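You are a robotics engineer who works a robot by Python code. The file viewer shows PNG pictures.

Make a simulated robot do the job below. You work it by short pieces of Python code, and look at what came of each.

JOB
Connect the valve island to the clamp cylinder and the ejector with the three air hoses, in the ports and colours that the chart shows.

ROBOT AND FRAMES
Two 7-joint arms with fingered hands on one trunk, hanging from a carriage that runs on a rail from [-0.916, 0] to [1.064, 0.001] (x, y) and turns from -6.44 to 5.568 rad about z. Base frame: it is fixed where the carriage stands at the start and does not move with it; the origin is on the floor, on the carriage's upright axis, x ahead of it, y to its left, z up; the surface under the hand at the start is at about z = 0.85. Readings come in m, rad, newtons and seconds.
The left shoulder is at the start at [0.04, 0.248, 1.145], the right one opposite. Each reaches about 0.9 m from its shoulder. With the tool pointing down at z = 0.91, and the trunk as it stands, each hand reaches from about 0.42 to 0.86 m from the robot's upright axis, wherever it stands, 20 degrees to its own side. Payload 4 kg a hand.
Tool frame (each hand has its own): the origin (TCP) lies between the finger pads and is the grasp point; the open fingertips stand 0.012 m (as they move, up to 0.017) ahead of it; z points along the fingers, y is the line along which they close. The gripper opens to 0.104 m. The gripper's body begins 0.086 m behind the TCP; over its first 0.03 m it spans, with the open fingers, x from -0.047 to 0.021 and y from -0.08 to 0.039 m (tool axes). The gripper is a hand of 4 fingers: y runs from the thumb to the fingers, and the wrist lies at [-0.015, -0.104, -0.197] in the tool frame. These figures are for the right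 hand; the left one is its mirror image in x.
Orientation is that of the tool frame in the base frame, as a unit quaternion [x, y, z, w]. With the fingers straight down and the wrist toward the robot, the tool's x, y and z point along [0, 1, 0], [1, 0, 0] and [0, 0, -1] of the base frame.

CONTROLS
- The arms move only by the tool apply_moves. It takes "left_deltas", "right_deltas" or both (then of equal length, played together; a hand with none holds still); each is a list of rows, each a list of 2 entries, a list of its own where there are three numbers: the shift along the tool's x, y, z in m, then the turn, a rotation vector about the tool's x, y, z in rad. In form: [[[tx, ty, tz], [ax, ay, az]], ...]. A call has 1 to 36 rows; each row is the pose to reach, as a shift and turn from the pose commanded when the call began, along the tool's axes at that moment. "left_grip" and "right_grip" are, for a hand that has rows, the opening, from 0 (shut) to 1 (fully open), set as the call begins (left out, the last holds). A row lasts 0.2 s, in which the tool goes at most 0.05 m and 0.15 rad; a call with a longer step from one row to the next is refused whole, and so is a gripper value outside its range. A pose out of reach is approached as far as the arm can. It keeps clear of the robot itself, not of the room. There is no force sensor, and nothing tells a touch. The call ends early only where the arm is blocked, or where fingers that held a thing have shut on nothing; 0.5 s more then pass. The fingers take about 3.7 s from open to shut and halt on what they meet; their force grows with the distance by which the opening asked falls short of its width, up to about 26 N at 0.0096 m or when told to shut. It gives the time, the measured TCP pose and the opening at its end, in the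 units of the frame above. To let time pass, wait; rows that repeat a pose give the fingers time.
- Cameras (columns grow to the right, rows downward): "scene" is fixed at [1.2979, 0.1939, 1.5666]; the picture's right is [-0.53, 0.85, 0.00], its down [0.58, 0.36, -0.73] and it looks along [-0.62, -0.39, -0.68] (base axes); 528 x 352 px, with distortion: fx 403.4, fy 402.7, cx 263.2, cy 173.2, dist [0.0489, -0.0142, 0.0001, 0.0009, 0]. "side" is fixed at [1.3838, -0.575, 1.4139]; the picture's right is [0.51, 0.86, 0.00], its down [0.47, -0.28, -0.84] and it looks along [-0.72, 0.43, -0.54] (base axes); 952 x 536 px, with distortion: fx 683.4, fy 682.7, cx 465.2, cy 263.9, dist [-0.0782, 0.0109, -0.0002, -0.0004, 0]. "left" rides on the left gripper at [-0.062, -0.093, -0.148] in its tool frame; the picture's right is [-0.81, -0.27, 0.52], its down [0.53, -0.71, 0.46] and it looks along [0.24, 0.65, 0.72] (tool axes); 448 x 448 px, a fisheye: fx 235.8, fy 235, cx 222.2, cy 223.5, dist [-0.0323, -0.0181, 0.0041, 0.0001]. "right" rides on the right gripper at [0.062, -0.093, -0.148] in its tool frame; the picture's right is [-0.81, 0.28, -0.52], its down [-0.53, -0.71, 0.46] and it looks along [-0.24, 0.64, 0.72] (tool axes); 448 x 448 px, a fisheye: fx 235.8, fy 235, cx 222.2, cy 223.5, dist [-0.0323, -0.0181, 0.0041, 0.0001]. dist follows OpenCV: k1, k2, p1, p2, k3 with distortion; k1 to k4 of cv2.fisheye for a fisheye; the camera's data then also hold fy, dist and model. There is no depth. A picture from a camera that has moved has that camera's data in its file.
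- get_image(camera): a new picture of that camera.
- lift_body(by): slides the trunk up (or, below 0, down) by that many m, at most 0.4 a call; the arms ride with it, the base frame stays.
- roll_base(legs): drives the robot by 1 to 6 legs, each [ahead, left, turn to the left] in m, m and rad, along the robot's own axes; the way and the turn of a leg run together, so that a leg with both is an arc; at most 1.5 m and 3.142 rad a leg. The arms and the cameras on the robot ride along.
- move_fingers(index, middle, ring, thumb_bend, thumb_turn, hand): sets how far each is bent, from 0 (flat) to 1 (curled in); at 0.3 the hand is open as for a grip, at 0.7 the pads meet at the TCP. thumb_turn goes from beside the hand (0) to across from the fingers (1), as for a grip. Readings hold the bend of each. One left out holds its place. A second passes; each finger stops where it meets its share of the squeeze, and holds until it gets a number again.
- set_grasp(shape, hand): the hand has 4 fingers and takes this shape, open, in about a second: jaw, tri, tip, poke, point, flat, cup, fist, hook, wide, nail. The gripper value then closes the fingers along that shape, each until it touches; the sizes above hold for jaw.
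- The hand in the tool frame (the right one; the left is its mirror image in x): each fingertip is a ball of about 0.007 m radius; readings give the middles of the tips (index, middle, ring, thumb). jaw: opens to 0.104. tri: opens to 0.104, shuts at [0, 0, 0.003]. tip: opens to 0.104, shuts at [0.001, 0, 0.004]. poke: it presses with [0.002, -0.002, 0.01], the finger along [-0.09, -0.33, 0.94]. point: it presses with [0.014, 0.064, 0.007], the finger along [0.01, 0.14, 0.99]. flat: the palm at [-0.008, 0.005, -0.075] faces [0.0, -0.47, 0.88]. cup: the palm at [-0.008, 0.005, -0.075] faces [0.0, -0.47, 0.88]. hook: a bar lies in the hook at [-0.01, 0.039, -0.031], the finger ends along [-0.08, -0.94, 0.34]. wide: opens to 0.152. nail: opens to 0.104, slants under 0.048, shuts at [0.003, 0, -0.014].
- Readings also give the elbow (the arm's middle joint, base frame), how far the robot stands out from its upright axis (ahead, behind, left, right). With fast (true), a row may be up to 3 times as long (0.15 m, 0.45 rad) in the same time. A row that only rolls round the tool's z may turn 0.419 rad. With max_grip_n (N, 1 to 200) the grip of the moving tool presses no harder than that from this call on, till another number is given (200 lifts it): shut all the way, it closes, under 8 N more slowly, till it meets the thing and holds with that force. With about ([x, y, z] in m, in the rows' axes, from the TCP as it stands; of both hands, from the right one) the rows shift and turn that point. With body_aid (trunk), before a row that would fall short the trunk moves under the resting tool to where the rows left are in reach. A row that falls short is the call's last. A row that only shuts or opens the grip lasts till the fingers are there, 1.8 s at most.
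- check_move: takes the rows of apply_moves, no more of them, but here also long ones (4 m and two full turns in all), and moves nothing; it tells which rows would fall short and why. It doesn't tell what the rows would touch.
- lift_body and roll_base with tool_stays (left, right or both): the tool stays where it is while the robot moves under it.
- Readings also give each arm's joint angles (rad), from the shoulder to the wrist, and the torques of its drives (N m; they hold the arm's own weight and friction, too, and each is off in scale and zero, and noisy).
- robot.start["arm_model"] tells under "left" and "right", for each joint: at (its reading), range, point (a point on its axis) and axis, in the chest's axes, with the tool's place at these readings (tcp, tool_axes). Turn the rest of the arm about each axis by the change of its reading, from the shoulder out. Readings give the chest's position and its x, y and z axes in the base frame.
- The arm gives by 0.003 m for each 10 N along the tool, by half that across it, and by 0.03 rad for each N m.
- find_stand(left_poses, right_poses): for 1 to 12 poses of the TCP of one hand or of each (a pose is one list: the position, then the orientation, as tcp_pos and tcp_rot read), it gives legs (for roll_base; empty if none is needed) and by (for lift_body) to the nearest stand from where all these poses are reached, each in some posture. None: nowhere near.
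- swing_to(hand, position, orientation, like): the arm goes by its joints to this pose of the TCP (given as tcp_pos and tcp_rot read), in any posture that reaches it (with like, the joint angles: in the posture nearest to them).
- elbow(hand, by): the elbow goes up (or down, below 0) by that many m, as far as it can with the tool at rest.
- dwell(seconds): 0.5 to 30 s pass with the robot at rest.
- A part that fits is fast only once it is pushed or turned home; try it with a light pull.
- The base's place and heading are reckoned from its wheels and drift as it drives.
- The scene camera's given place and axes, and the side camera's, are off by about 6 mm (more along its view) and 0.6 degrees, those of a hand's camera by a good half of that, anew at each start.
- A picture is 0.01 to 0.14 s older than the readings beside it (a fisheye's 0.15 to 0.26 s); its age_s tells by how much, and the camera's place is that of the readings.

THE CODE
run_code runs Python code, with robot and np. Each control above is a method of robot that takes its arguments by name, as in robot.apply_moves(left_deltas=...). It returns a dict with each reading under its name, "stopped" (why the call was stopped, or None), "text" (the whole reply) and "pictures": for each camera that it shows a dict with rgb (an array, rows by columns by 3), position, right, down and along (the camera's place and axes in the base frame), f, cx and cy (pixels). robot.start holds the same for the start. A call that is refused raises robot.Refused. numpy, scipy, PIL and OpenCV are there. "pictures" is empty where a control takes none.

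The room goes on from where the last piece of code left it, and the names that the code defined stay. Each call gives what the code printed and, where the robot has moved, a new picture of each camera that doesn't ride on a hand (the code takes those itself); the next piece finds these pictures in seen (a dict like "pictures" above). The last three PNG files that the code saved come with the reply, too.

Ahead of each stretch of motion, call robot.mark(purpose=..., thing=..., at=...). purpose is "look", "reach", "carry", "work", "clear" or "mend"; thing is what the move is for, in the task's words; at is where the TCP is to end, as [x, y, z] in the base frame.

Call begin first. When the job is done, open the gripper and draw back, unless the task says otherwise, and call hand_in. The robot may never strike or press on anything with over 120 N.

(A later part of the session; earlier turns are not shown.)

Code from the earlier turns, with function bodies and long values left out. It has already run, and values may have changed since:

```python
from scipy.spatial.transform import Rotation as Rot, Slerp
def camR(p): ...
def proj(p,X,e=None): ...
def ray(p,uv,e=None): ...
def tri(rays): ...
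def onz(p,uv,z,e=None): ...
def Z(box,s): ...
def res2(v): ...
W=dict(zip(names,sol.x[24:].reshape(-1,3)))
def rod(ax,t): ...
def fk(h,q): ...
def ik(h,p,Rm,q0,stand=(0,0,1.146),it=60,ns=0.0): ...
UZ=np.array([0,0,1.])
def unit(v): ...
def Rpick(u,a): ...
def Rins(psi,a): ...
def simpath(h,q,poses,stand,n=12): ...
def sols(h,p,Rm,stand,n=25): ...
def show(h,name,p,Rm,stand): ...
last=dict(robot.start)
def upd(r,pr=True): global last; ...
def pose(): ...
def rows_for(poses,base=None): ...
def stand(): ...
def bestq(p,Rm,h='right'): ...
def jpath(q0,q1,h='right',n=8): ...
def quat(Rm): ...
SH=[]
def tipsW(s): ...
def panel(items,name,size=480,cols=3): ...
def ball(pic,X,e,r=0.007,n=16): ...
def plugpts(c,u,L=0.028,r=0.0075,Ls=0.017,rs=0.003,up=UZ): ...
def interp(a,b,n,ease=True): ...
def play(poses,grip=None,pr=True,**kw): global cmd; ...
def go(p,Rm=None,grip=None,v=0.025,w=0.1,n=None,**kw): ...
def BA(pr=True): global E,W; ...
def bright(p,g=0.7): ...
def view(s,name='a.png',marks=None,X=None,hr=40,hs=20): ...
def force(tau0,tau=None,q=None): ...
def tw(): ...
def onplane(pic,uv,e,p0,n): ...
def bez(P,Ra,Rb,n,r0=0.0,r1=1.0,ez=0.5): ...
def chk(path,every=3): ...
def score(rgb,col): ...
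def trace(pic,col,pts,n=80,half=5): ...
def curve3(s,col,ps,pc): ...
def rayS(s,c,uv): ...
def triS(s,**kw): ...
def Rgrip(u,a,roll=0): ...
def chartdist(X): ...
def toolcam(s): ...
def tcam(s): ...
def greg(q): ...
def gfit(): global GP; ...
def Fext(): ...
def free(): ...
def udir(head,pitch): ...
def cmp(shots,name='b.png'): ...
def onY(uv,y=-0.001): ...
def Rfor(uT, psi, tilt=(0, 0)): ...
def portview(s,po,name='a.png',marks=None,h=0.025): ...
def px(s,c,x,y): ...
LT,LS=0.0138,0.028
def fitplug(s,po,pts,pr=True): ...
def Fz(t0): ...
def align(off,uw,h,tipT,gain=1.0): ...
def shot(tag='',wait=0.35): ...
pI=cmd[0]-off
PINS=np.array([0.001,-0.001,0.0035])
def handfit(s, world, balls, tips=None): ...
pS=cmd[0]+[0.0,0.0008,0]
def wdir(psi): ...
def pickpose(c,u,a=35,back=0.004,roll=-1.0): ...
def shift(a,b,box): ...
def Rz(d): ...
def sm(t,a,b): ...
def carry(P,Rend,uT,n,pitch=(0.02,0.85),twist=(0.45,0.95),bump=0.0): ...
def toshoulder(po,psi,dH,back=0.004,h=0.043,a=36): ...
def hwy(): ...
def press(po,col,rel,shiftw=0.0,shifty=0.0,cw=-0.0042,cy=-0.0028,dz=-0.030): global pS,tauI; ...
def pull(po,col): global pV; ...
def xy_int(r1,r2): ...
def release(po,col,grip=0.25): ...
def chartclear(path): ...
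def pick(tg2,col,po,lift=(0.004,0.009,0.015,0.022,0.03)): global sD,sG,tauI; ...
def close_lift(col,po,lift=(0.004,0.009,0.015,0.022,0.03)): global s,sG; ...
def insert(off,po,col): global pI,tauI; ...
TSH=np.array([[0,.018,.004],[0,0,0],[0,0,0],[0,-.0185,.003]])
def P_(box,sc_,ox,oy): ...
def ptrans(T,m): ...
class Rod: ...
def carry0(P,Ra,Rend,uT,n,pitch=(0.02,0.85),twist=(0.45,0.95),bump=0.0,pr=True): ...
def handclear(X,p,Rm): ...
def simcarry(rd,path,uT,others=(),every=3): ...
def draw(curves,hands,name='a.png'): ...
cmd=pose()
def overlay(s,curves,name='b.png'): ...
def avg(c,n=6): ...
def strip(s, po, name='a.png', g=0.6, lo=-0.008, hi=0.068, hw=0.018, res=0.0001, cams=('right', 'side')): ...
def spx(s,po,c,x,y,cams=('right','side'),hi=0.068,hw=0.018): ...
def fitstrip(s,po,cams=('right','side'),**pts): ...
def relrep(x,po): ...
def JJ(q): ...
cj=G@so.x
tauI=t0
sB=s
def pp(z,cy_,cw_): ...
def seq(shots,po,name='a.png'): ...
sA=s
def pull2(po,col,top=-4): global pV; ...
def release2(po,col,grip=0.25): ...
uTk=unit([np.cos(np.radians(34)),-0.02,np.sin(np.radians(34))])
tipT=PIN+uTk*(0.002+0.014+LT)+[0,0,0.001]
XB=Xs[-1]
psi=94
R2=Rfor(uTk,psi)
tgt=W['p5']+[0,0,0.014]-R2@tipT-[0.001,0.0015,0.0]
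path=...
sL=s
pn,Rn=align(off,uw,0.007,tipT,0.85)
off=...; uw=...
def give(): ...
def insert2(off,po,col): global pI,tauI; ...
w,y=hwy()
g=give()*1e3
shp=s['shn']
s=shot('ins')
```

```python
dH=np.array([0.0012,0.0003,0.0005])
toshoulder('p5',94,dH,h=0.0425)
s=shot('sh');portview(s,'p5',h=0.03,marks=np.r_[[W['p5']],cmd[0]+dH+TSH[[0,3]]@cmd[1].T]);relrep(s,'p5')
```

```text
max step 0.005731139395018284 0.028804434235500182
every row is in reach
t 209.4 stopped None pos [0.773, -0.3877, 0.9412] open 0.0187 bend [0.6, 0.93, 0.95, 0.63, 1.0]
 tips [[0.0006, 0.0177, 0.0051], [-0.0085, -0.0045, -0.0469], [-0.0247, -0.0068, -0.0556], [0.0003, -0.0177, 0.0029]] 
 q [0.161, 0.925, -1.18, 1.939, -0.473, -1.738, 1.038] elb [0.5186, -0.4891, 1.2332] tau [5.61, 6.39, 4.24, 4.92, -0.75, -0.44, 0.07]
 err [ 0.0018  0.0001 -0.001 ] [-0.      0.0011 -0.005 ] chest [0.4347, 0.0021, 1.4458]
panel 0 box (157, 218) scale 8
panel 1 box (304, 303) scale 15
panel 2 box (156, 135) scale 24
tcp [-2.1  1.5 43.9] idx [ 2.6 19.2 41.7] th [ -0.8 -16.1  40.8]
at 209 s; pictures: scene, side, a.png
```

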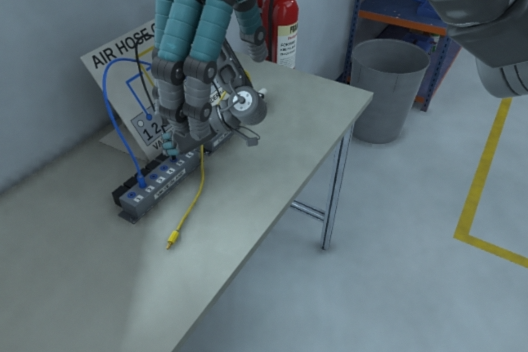

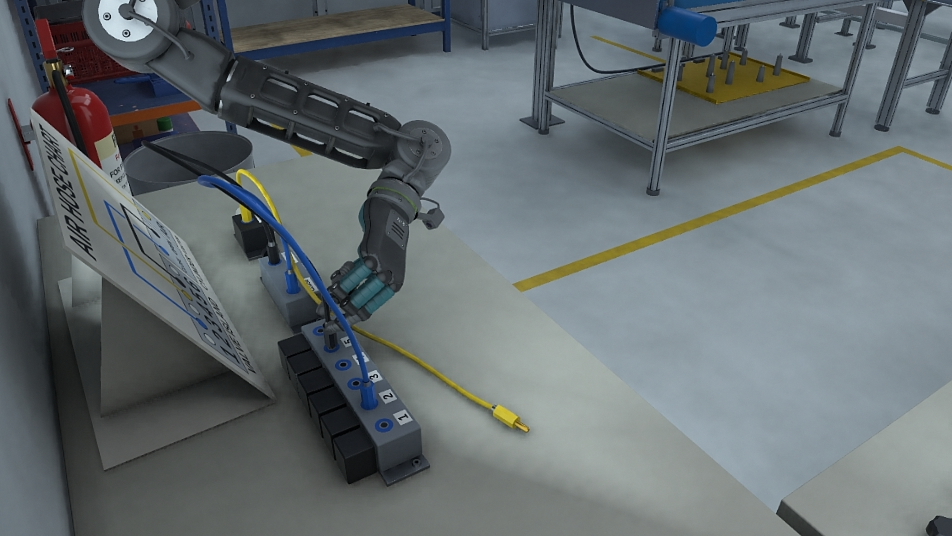

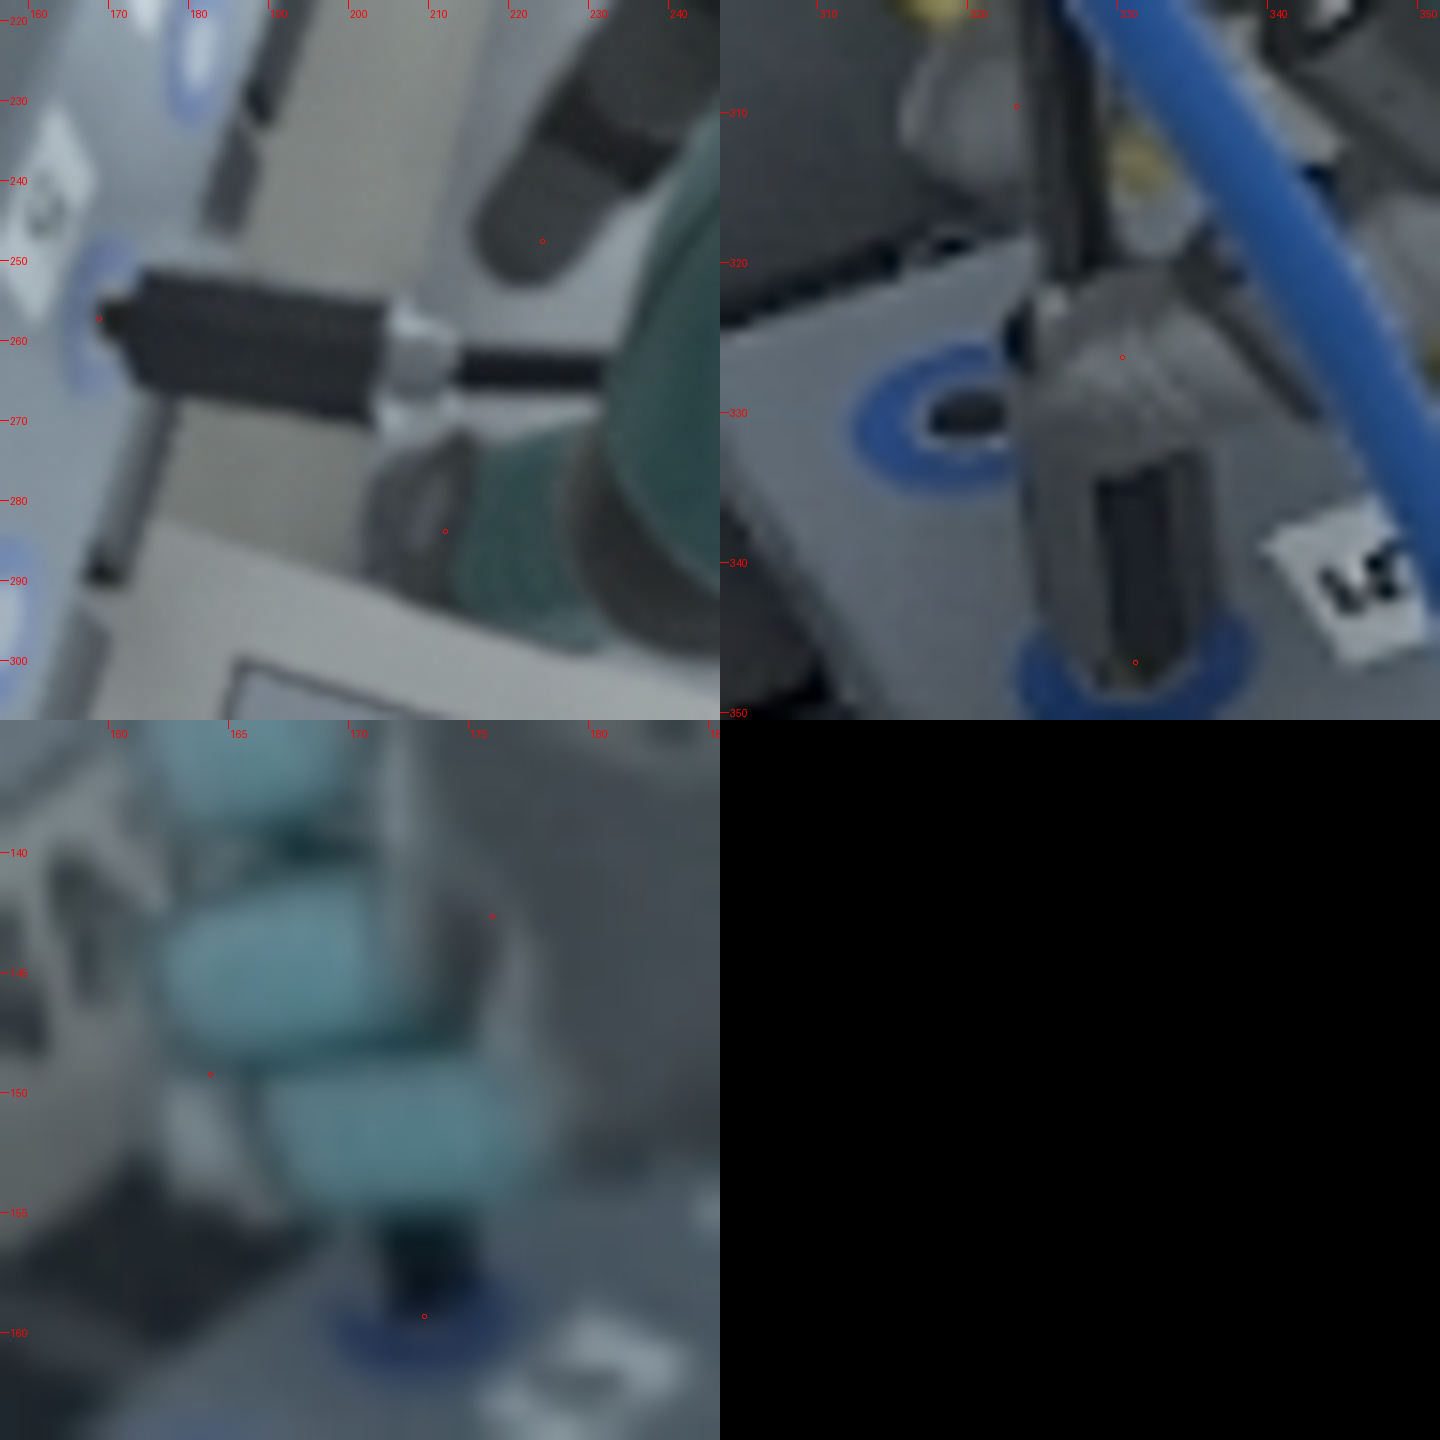

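```python
dH=handfit(s,[(W['p5'],px(s,'right',101,319))],[('side',3,px(s,'side',1007,105)),('side',0,px(s,'side',1125,378))],tips=TSH)
rel=cmd[0]+dH+cmd[1]@PINS-W['p5'];w,y=hwy();print(rel,rel@w,rel@y)
def press2(po,col,name,rel):
    global pS,tauI,sB,sA,s
    pS=cmd[0]-rel+[0,0,0.0425];tauI=np.array(last['right_joint torques'])
    robot.mark(purpose='work',thing='press the %s plug home in %s'%(col,name),at=(pS+[0,0,-0.009]).round(3).tolist())
    play([pp(-0.3,-1,1)],grip=0.0,max_grip_n=11,pr=False)
    if last['right_opening']>0.006: play([cmd],grip=0.0,pr=False)
    sB=shot('pinch',0.0);relrep(sB,po);print(Fz(tauI),last['right_opening'])
    play([pp(-2.5,-1,1),pp(-5,-1.5,0.9),pp(-8,-2.8,0.6),pp(-11,-4.2,0.2),pp(-13,-5.2,0)],pr=False)
    s=sA=shot('press1',0.0);relrep(sA,po);F=Fz(tauI);print(F)
    ix=tw()[0]-W[po]
    if abs(F@w)<5 and abs(F@y)<5 and ix@y<0.0115 and abs(ix@w-0.001)<0.0035 and ix[2]>0.029:
        play([pp(-13.5,-5.5,0),pp(-15.5,-6.4,-0.2),pp(-17.5,-7.4,-0.4),pp(-19,-8.2,-0.5)],grip=0.0,max_grip_n=16)
        s=shot('press2',0.2);relrep(s,po);print(Fz(tauI))
    seq([sB,sA,s],po)
press2('p5','black','port 5',rel)
```

```text
hand offset mm [ 1.1  0.1 -0.6] +- [0.5 0.4 0.4] [-0.4 -0.6  1.1  1.7 -0.5 -1.2  0.3  0.  -0.2]
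[-0.0001 -0.0002  0.0414] 0.00021006531694118304 -0.00011836418426010954
tcp [-0.6 -0.4 46.7] idx [ 2.1  5.1 43.2] th [  1.8 -12.3  43.1]
[ 1.3 -0.   2.7] 0.0
tcp [-1.8 -0.7 36.9] idx [ 2.1  7.6 33.8] th [ 3.5 -9.8 39.1]
[ 3.3  0.5 12.1]
t 213.5 stopped None pos [0.7693, -0.3849, 0.9317] open 0.0 bend [0.64, 1.0, 1.0, 0.7, 1.0]
 tips [[0.001, 0.0082, 0.005], [-0.0088, -0.0018, -0.0586], [-0.0256, -0.0039, -0.0653], [-0.0048, -0.0068, 0.0023]] 
 q [0.145, 0.901, -1.189, 1.902, -0.506, -1.737, 1.063] elb [0.519, -0.4862, 1.2264] tau [-1.85, 4.6, -1.46, 1.49, 2.9, 1.21, 0.42]
 err [0.0061 0.0016 0.0074] [-0.0089 -0.0104 -0.0071] chest [0.4376, -0.0001, 1.4465]
tcp [-4.6 -2.4 34.4] idx [-0.6  5.9 31.4] th [-0.4 -9.6 36.4]
[ 4.   1.2 20.4]
panel 0 box (157, 220) scale 6
panel 1 box (165, 222) scale 6
panel 2 box (170, 220) scale 6
panel 3 box (305, 306) scale 10
panel 4 box (305, 306) scale 10
panel 5 box (305, 306) scale 10
at 214 s; pictures: scene, side, a.png
```

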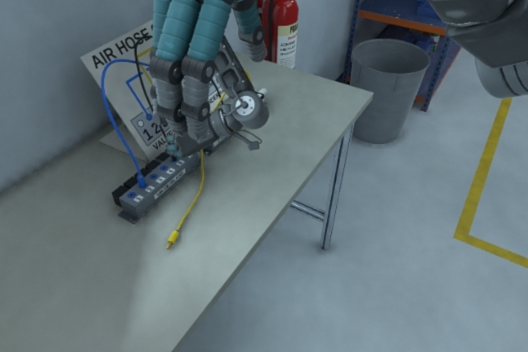

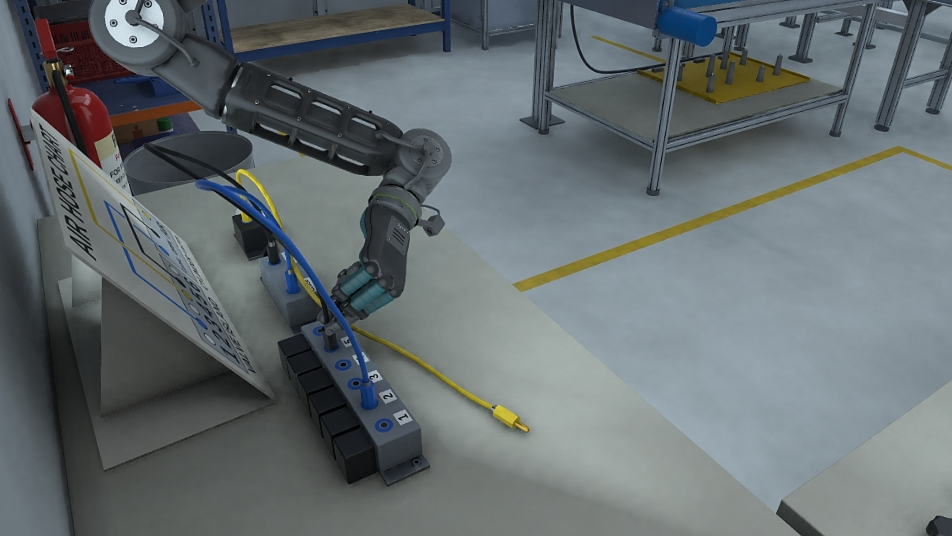

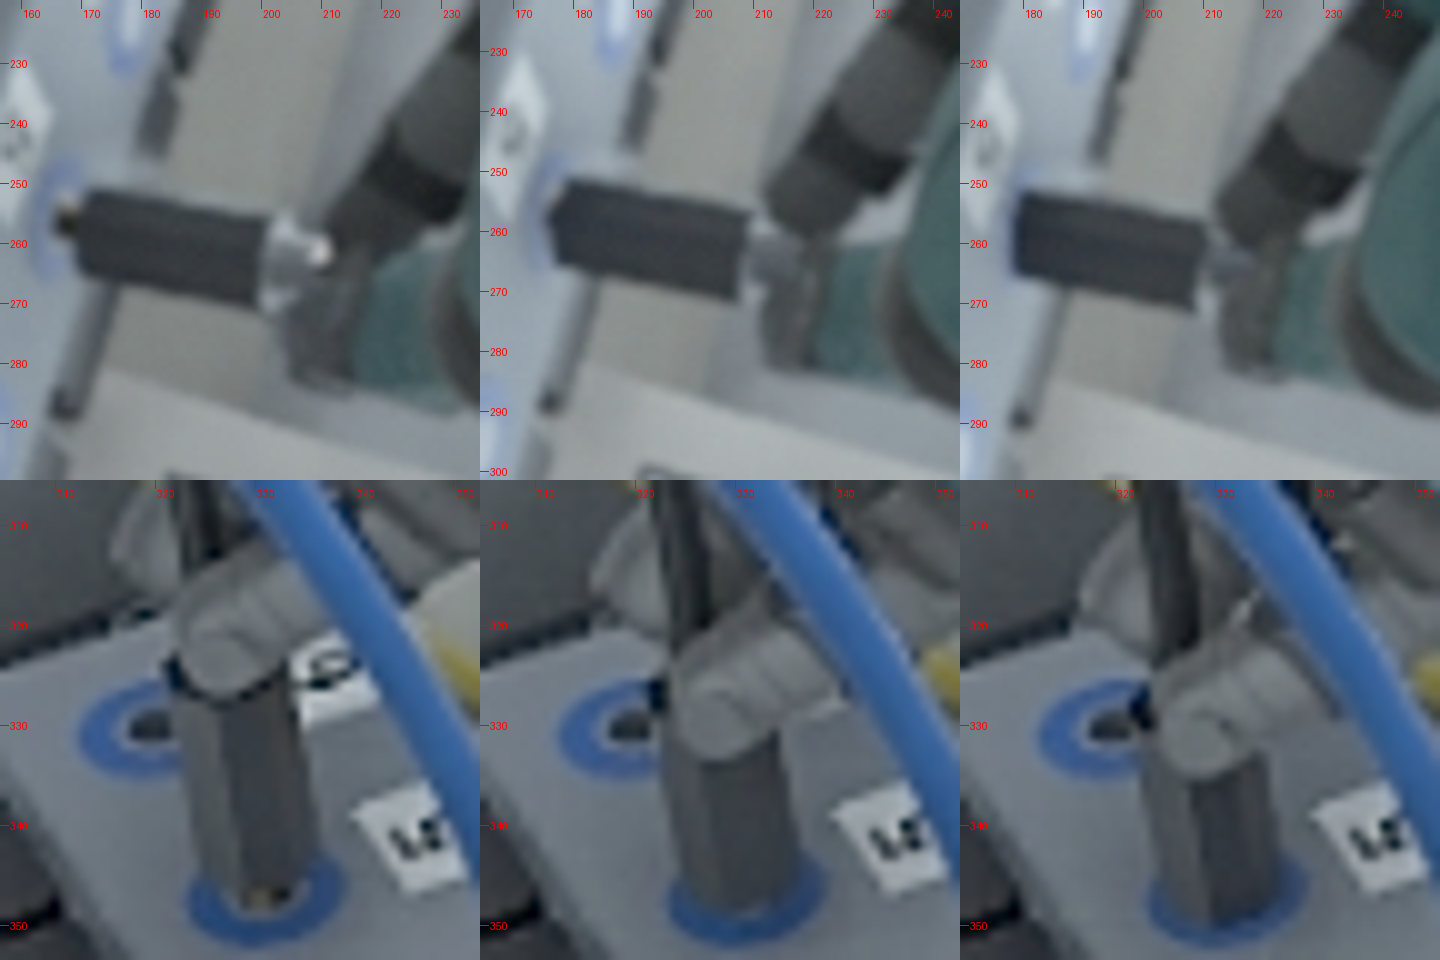

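```python
sP=s
strip(s,'p5','a.png');x=dict(SH[46]);x.pop('sh',None);strip(x,'open','b.png')
```

```text
at 214 s; pictures: a.png, b.png
```

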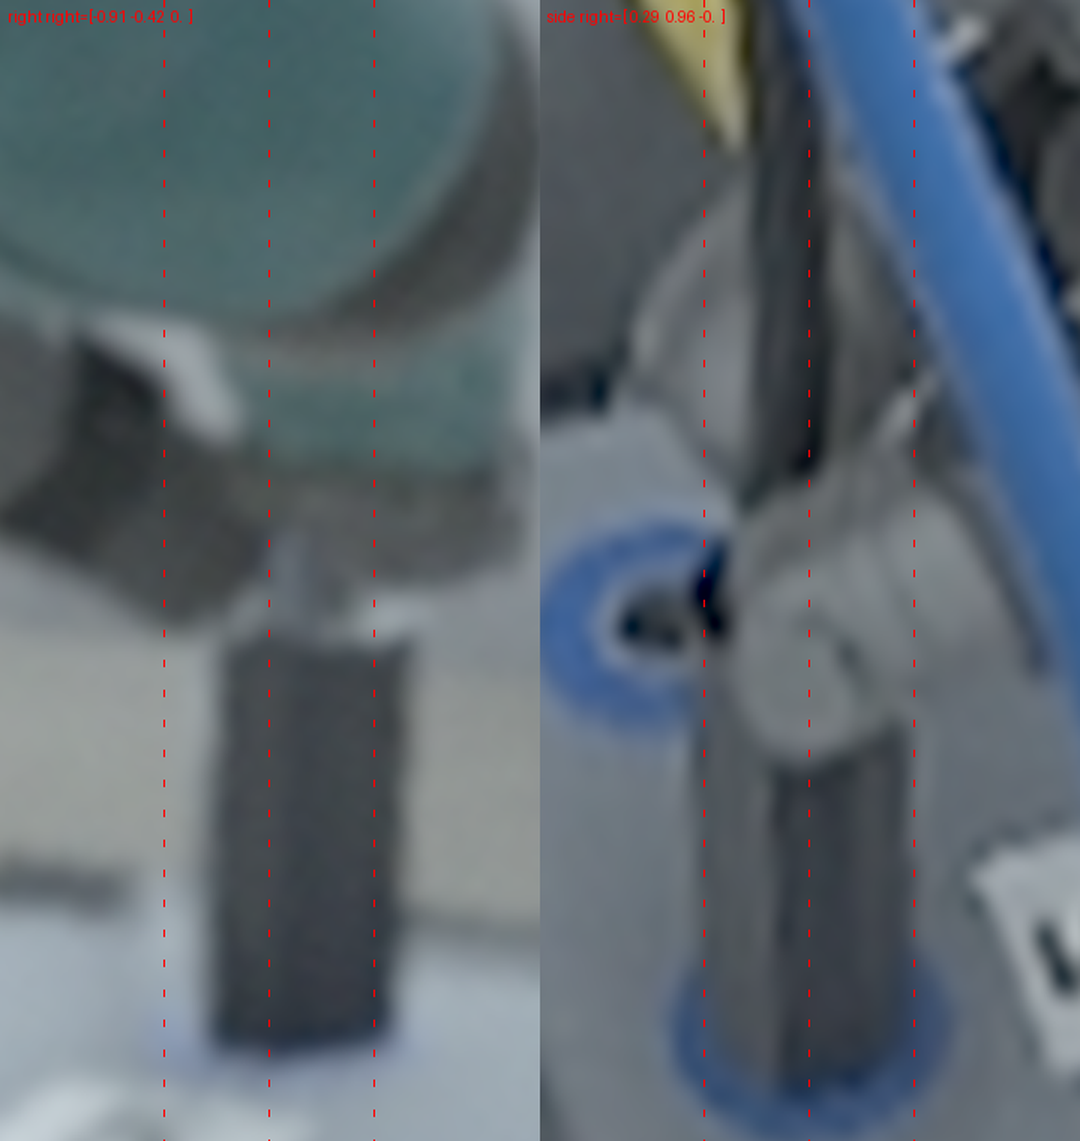

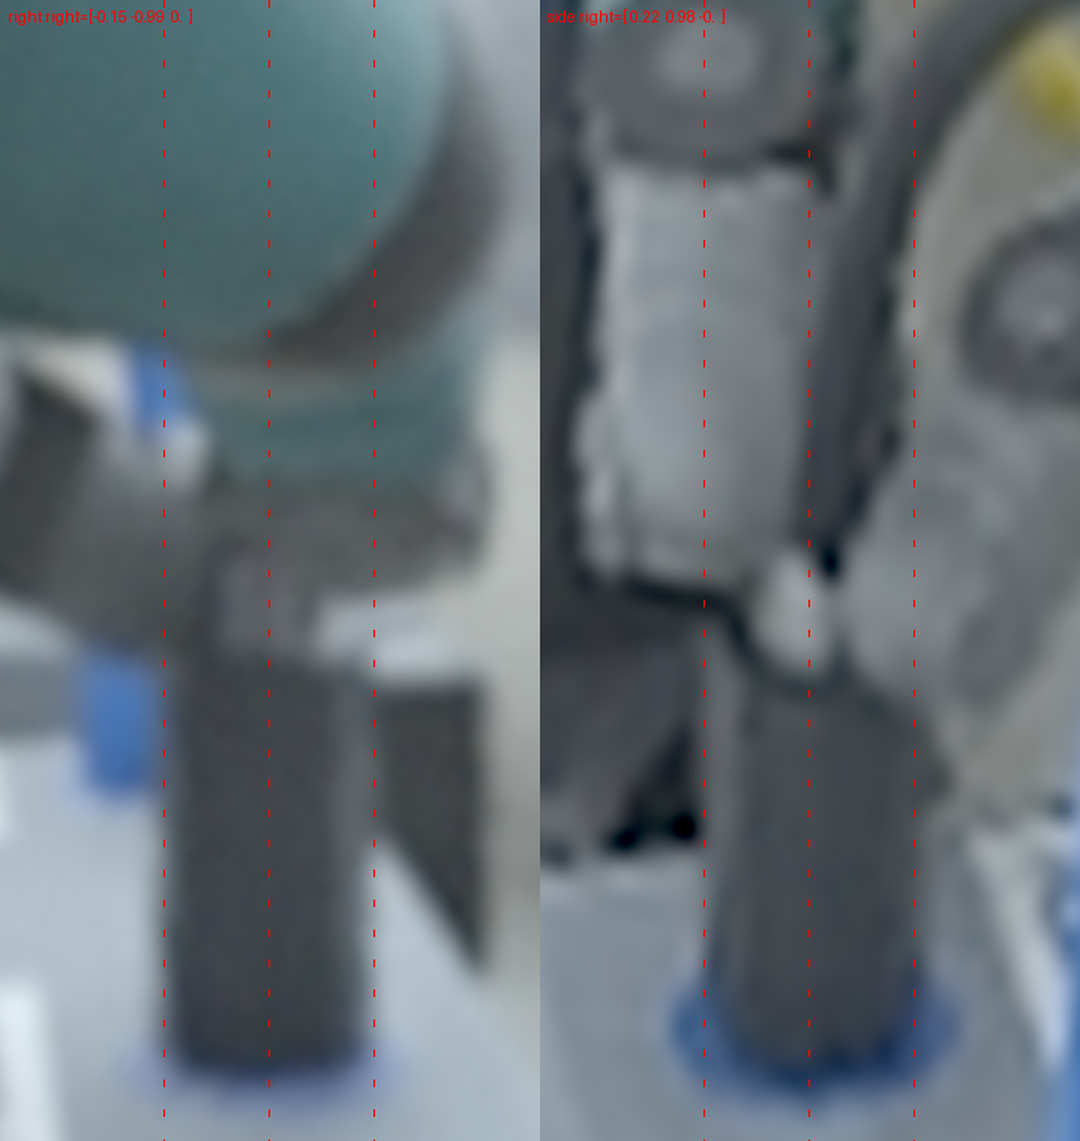

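```python
pull2('port 5','black',top=-3.5)
s=shot('pull',0.2);relrep(s,'p5');seq([sB,sP,s],'p5');strip(s,'p5','b.png')
panel([(bright(s['side'],0.8),(509,418),24),(bright(s['scene'],0.8),(174,238),16)],'c.png',size=720,cols=2)
```

```text
t 215.0 stopped None pos [0.7713, -0.3879, 0.9355] open 0.0 bend [0.65, 1.0, 1.0, 0.7, 1.0]
 tips [[0.0007, 0.0076, 0.0047], [-0.0087, -0.0028, -0.0591], [-0.0256, -0.0039, -0.0653], [-0.0048, -0.0068, 0.0023]] 
 q [0.152, 0.915, -1.175, 1.922, -0.48, -1.73, 1.042] elb [0.5191, -0.4893, 1.2287] tau [8.71, 8.75, 5.45, 6.32, -1.8, -1.44, -0.26]
 err [-0.0008 -0.0005 -0.0043] [-0.0012  0.0024 -0.0057] chest [0.4359, 0.0022, 1.4459]
[ 0.8  0.2 -8.4]
tcp [-1.7 -0.2 38.2] idx [ 2.   7.5 35.4] th [ 2.6 -7.3 40.3]
panel 0 box (157, 220) scale 6
panel 1 box (170, 220) scale 6
panel 2 box (163, 223) scale 6
panel 3 box (305, 306) scale 10
panel 4 box (305, 306) scale 10
panel 5 box (305, 306) scale 10
panel 0 box (485, 394) scale 15
panel 1 box (158, 222) scale 22
at 215 s; pictures: scene, side, a.png, b.png, c.png
```

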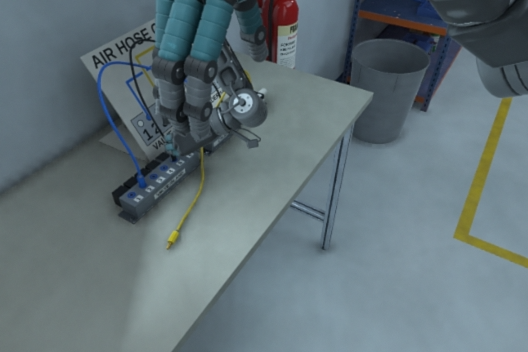

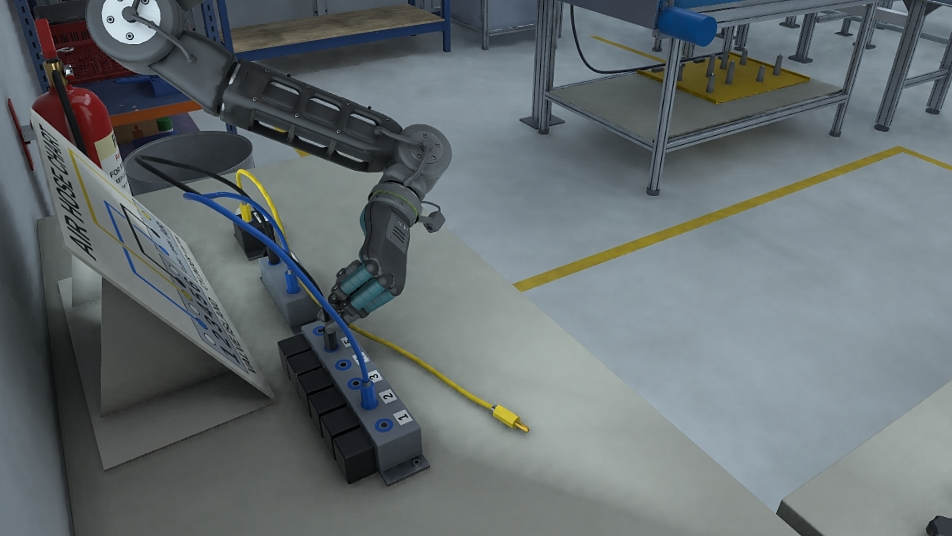

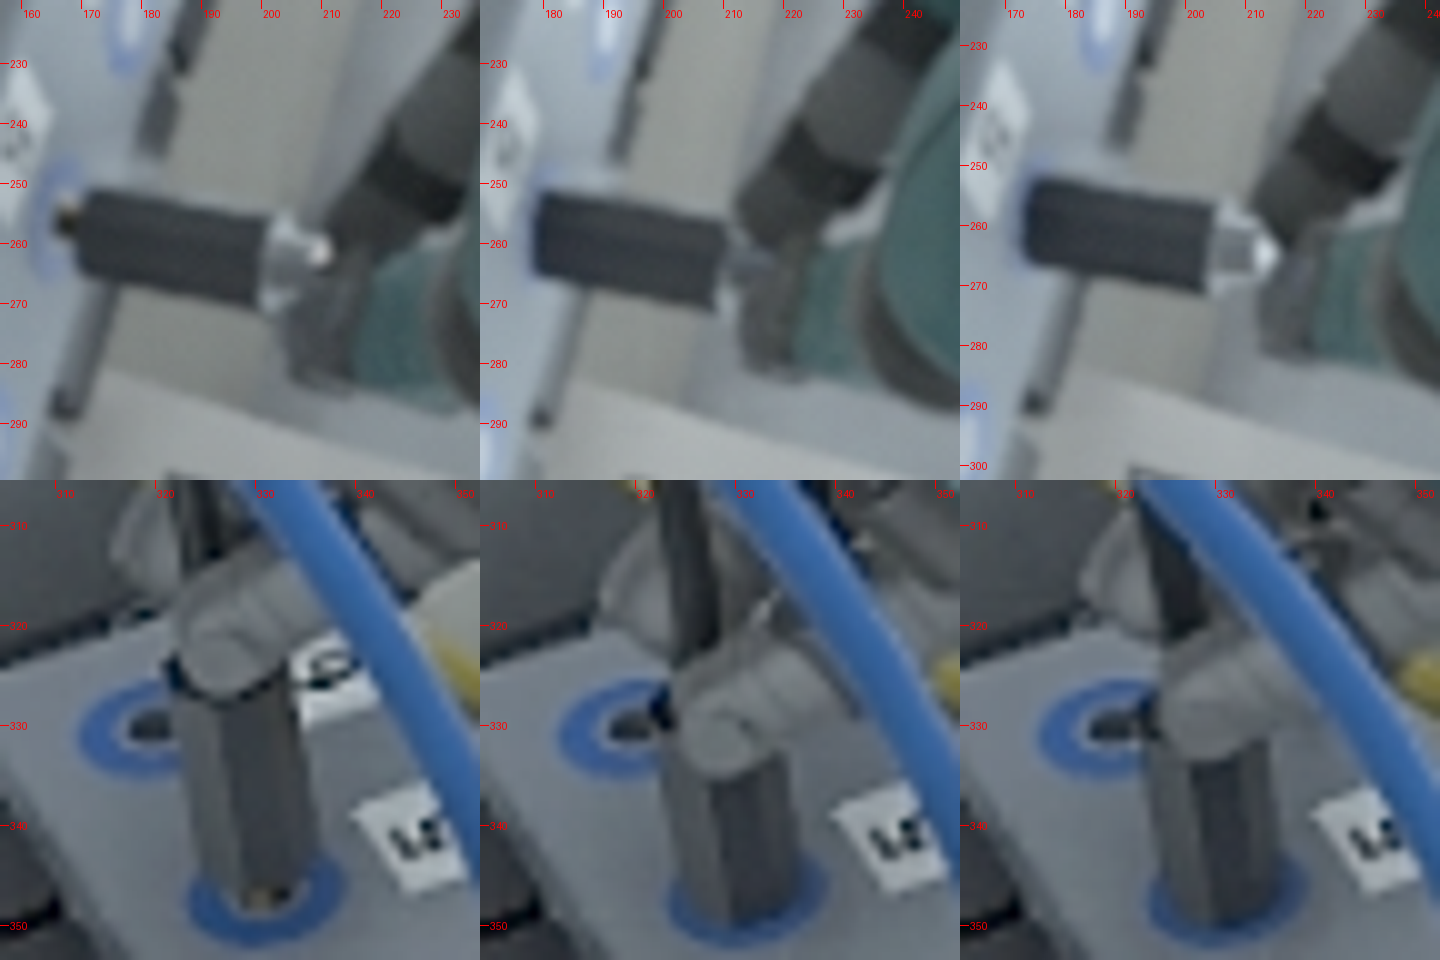

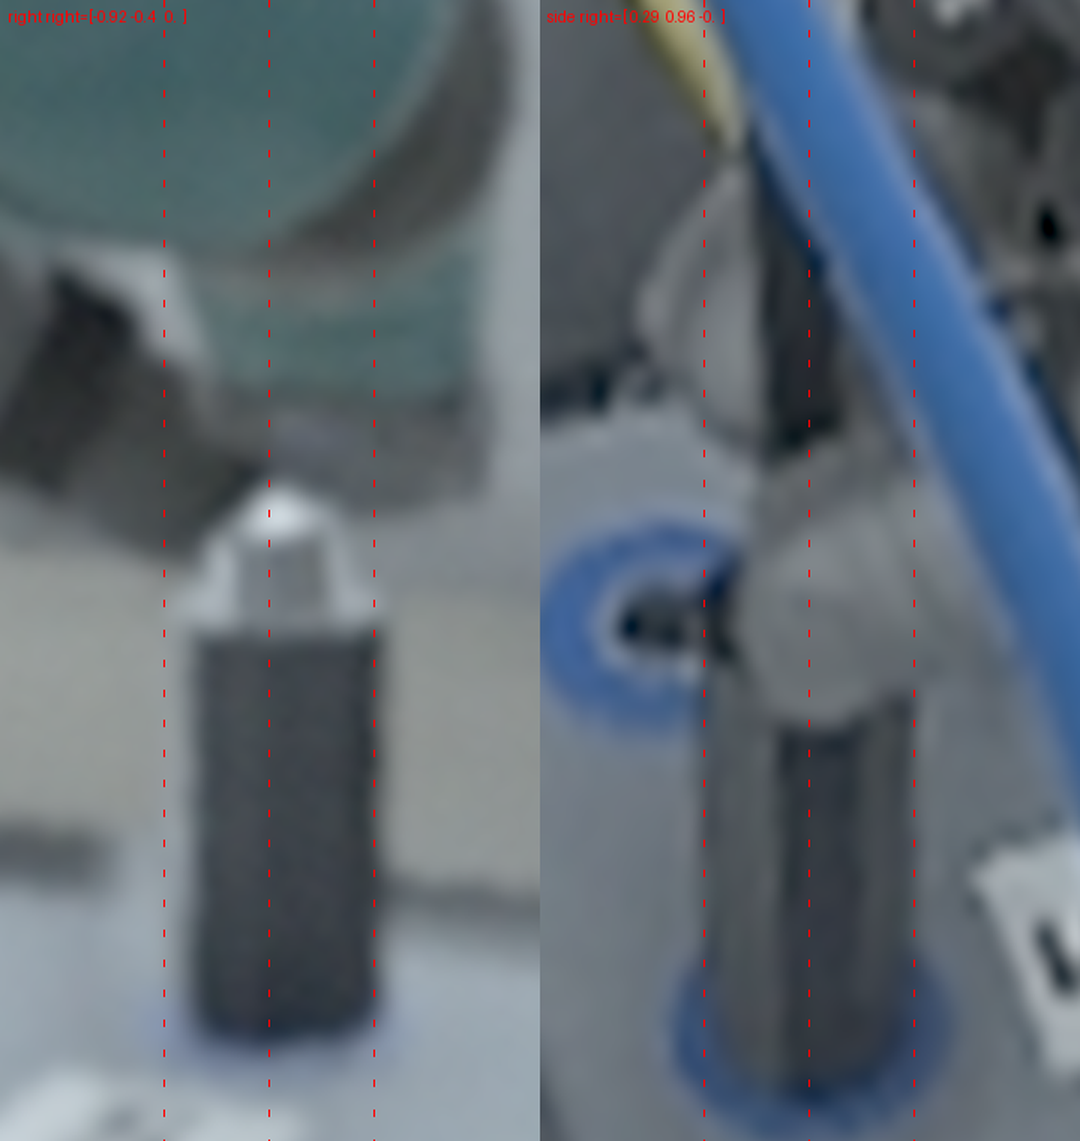

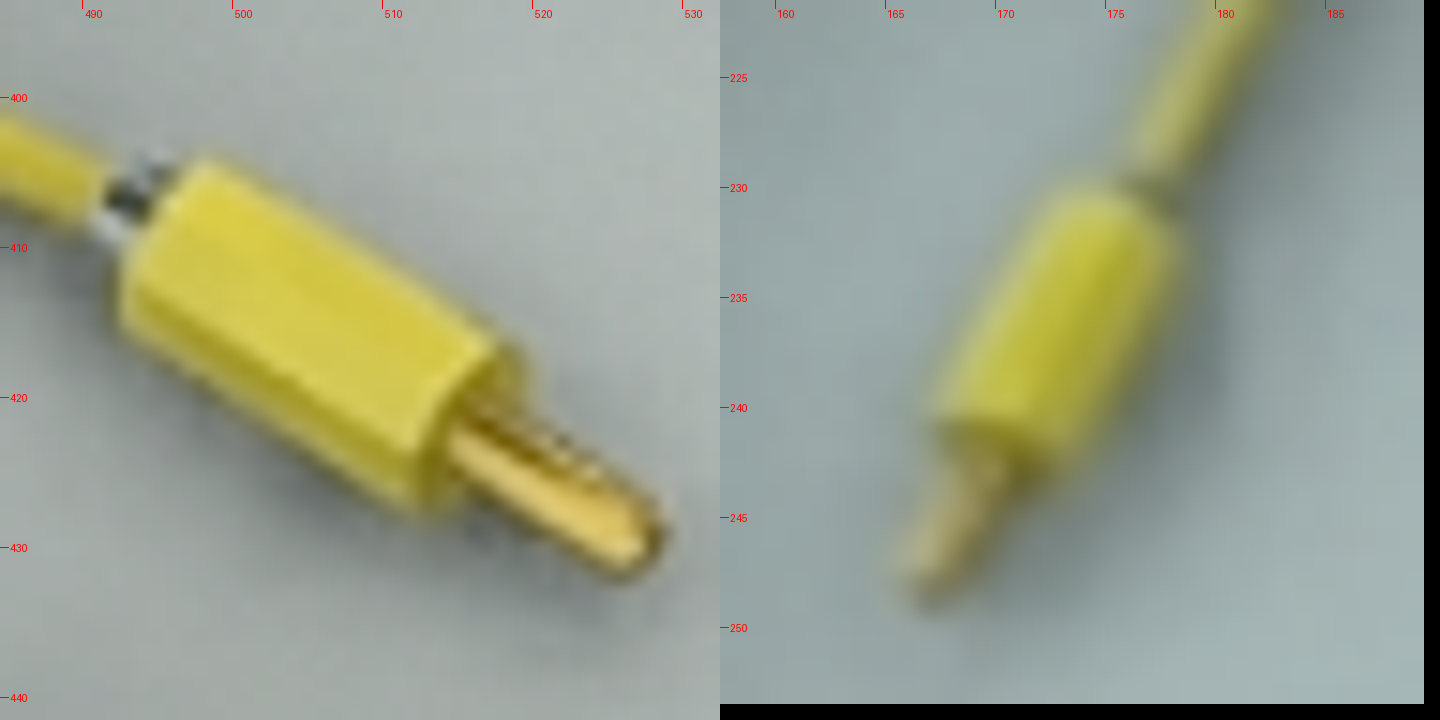

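```python
f1=P_((485,394),15,0,0);f2=P_((158,222),22,720,0)
yAc=triS(s,side=f1(319,337),scene=f2(1056,340));yAt=triS(s,side=f1(620,535),scene=f2(936,572));yAr=triS(s,side=f1(165,243),scene=f2(1115,225))
print(yAc,yAt,yAr);uy=unit((yAt[0]-yAr[0])*[1,1,0]);print(np.degrees(np.arctan2(uy[1],uy[0])))
ty,Ry_=pickpose(yAc[0],uy);dK=np.array([0.002,0.0,0.0005])
pe=ty-dK+[0,0,0.021];p1=pp(-7.5,0,0)[0]
print(Rot.from_matrix(cmd[1].T@Ry_).magnitude())
path=bez([p1,p1-w*0.12+[0,0,0.015],pe+[-0.03,0.0,0.11],pe],cmd[1],Ry_,24,0.07,0.95,ez=0.4)
XY=np.array([[0.416,-0.389,0.93],[0.43,-0.385,0.99],[0.49,-0.375,1.01],[0.56,-0.365,0.97],[0.62,-0.355,0.92],[0.68,-0.34,0.88],[0.75,-0.32,0.857],[0.85,-0.28,0.857]])
print([float(round(handclear(XY,p,Rm)[0],3)) for p,Rm in path[::2]],[float(round(handclear(XB,p,Rm)[0],3)) for p,Rm in path[::2]])
if chk(path,3):
    release2('port 5','black')
    robot.mark(purpose='reach',thing='free plug of the yellow hose',at=ty.round(3).tolist())
    play(path,grip=0.25)
    s=shot('preY');view(s,'a.png',marks=np.r_[[yAc[0],yAt[0]],tipsW(s)[[0,3]]],X=yAc[0]+UZ*0.011,hr=40,hs=30)
```

```text
(array([ 0.9377, -0.2531,  0.859 ]), array([0.0001, 0.0001])) (array([ 0.9648, -0.2447,  0.8581]), array([0.0001, 0.0001])) (array([ 0.9237, -0.2577,  0.859 ]), array([0.0001, 0.0001]))
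17.467153982878138
1.814754301690415
[0.09, 0.096, 0.109, 0.126, 0.133, 0.132, 0.128, 0.12, 0.106, 0.086, 0.065, 0.048] [0.076, 0.085, 0.091, 0.095, 0.096, 0.094, 0.09, 0.084, 0.079, 0.074, 0.071, 0.07]
max step 0.012446045927573311 0.1053902855740708
[ 0.776 -0.358  0.94 ] cam [ 0.703 -0.191  0.974] wr [ 0.683 -0.197  1.063]
[ 0.789 -0.326  0.947] cam [ 0.729 -0.159  1.   ] wr [ 0.696 -0.176  1.084]
[ 0.812 -0.298  0.953] cam [ 0.763 -0.136  1.03 ] wr [ 0.715 -0.165  1.103]
[ 0.843 -0.277  0.955] cam [ 0.8   -0.129  1.058] wr [ 0.736 -0.163  1.114]
[ 0.875 -0.264  0.948] cam [ 0.832 -0.136  1.074] wr [ 0.755 -0.17   1.111]
[ 0.902 -0.258  0.93 ] cam [ 0.853 -0.151  1.074] wr [ 0.768 -0.18   1.091]
[ 0.92  -0.256  0.906] cam [ 0.863 -0.168  1.059] wr [ 0.773 -0.189  1.06 ]
[ 0.93  -0.256  0.879] cam [ 0.869 -0.175  1.035] wr [ 0.779 -0.192  1.03 ]
every row is in reach
t 222.5 stopped None pos [0.9323, -0.2557, 0.879] open 0.0258 bend [0.59, 0.93, 0.95, 0.6, 1.0]
 tips [[-0.0001, 0.0204, 0.0042], [-0.0089, -0.0032, -0.0475], [-0.0256, -0.0067, -0.0549], [0.0003, -0.021, 0.0026]] 
 q [0.038, 0.487, -0.716, 1.587, -0.515, -1.171, 2.438] elb [0.509, -0.3839, 1.1505] tau [7.76, 3.38, 3.3, 6.9, -0.64, -0.02, -0.05]
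 err [ 0.0019  0.0001 -0.0004] [-0.001  -0.0013  0.0009] chest [0.4355, -0.0008, 1.4448]
panel 0 box (174, 229) scale 6
panel 1 box (476, 379) scale 8
panel 2 box (142, 204) scale 8
at 223 s; pictures: scene, side, a.png
```

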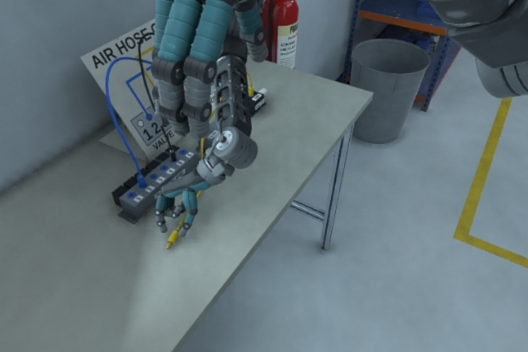

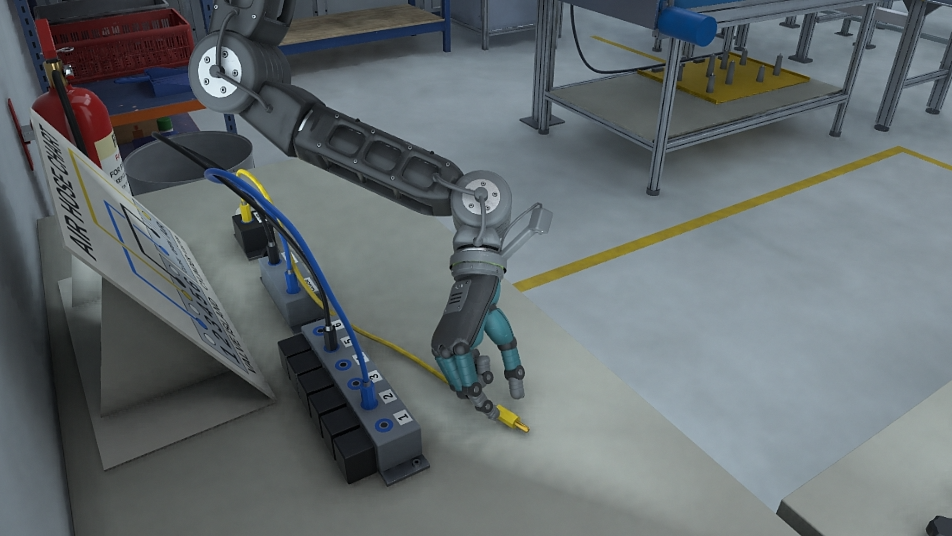

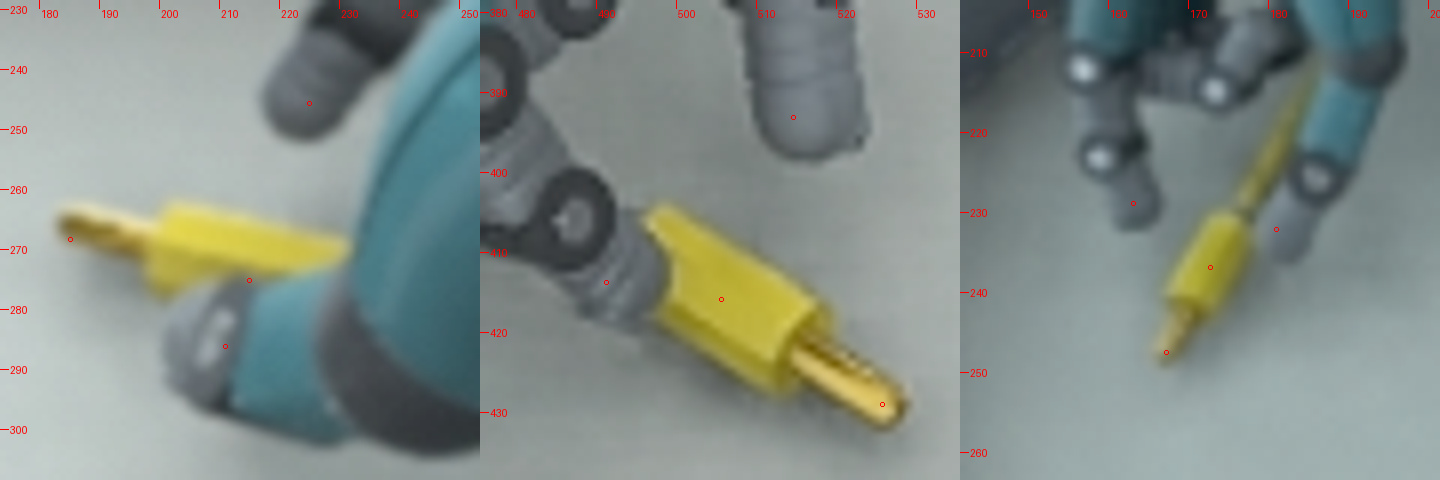

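```python
s['bx']=dict(right=(174,229,6,0,0),side=(476,379,8,480,0),scene=(142,204,8,960,0))
d=handfit(s,[(yAc[0]+uy*(0.014+LT),px(s,'right',74,226)),(yAc[0]+uy*0.014,px(s,'right',158,246))],[('side',3,px(s,'side',806,110)),('side',0,px(s,'side',620,278)),('scene',3,px(s,'scene',1285,238)),('scene',0,px(s,'scene',1135,204))])
print('in plug axes',d@uy,d@Ry_[:,1],d[2]);g=give();print(g*1e3)
tg2=ty-d-uy*0.0008-g*[5,5,0]+[0,0,0.0002]
if np.linalg.norm(d)<0.006:
    ok=pick(tg2,'yellow','p4');print(ok)
```

```text
hand offset mm [ 1.9  2.2 -0.4] +- [0.3 0.3 0.4] [-0.1  0.   0.2  0.2  0.   0.5 -0.1 -0.2 -0.5 -1.2  1.   0.6  0.5  0.6 -0.1]
in plug axes 0.0025217049104059273 -0.001546479650455335 -0.00042404041289510855
[0.3084 0.043  0.4431]
t 223.8 stopped None pos [0.928, -0.2592, 0.862] open 0.0269 bend [0.59, 0.93, 0.95, 0.6, 1.0]
 tips [[-0.0001, 0.0204, 0.0042], [-0.0089, -0.0032, -0.0475], [-0.0256, -0.0067, -0.0549], [0.0014, -0.0207, 0.0026]] 
 q [0.044, 0.483, -0.735, 1.534, -0.532, -1.136, 2.484] elb [0.5109, -0.3784, 1.1512] tau [4.98, 3.82, 2.61, 3.85, 0.1, -0.05, -0.21]
 err [-0.0001 -0.0008  0.0025] [ 0.001  -0.0054  0.0035] chest [0.4355, -0.0008, 1.4448]
[-2.6  0.9  8.4] [[ 0.9364 -0.278   0.8589]
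 [ 0.9242 -0.2387  0.8603]]
t 225.3 stopped None pos [0.9284, -0.2587, 0.8617] open 0.0083 bend [0.68, 0.96, 0.98, 0.65, 1.0]
 tips [[0.0008, 0.009, 0.0039], [-0.0094, -0.0032, -0.052], [-0.0253, -0.0064, -0.0605], [0.0031, -0.0142, 0.0027]] 
 q [0.044, 0.483, -0.737, 1.532, -0.534, -1.136, 2.484] elb [0.5109, -0.3784, 1.1512] tau [5.41, 3.04, 2.66, 3.67, -0.09, -0.24, -0.17]
 err [ 0.0003 -0.0003  0.0022] [ 0.001  -0.0054  0.0035] chest [0.4357, -0.0007, 1.4446]
t 226.8 stopped None pos [0.9285, -0.2593, 0.8888] open 0.0083 bend [0.67, 1.0, 1.0, 0.65, 1.0]
 tips [[0.0014, 0.0107, 0.0039], [-0.0088, -0.0017, -0.0584], [-0.0257, -0.0033, -0.0659], [0.0027, -0.0134, 0.0031]] 
 q [0.026, 0.513, -0.709, 1.639, -0.497, -1.196, 2.424] elb [0.501, -0.3887, 1.1518] tau [7.09, 3.36, 3.68, 6.53, -0.66, -0.09, -0.07]
 err [ 0.0004 -0.0009 -0.0007] [-0.001  -0.0013  0.0009] chest [0.4354, -0.0006, 1.4446]
panel 0 box (163, 222) scale 6
panel 1 box (163, 222) scale 6
panel 2 box (163, 222) scale 6
panel 0 box (177, 226) scale 6
panel 1 box (481, 375) scale 12
panel 2 box (151, 206) scale 12
True
at 227 s; pictures: scene, side, a.png, b.png
```

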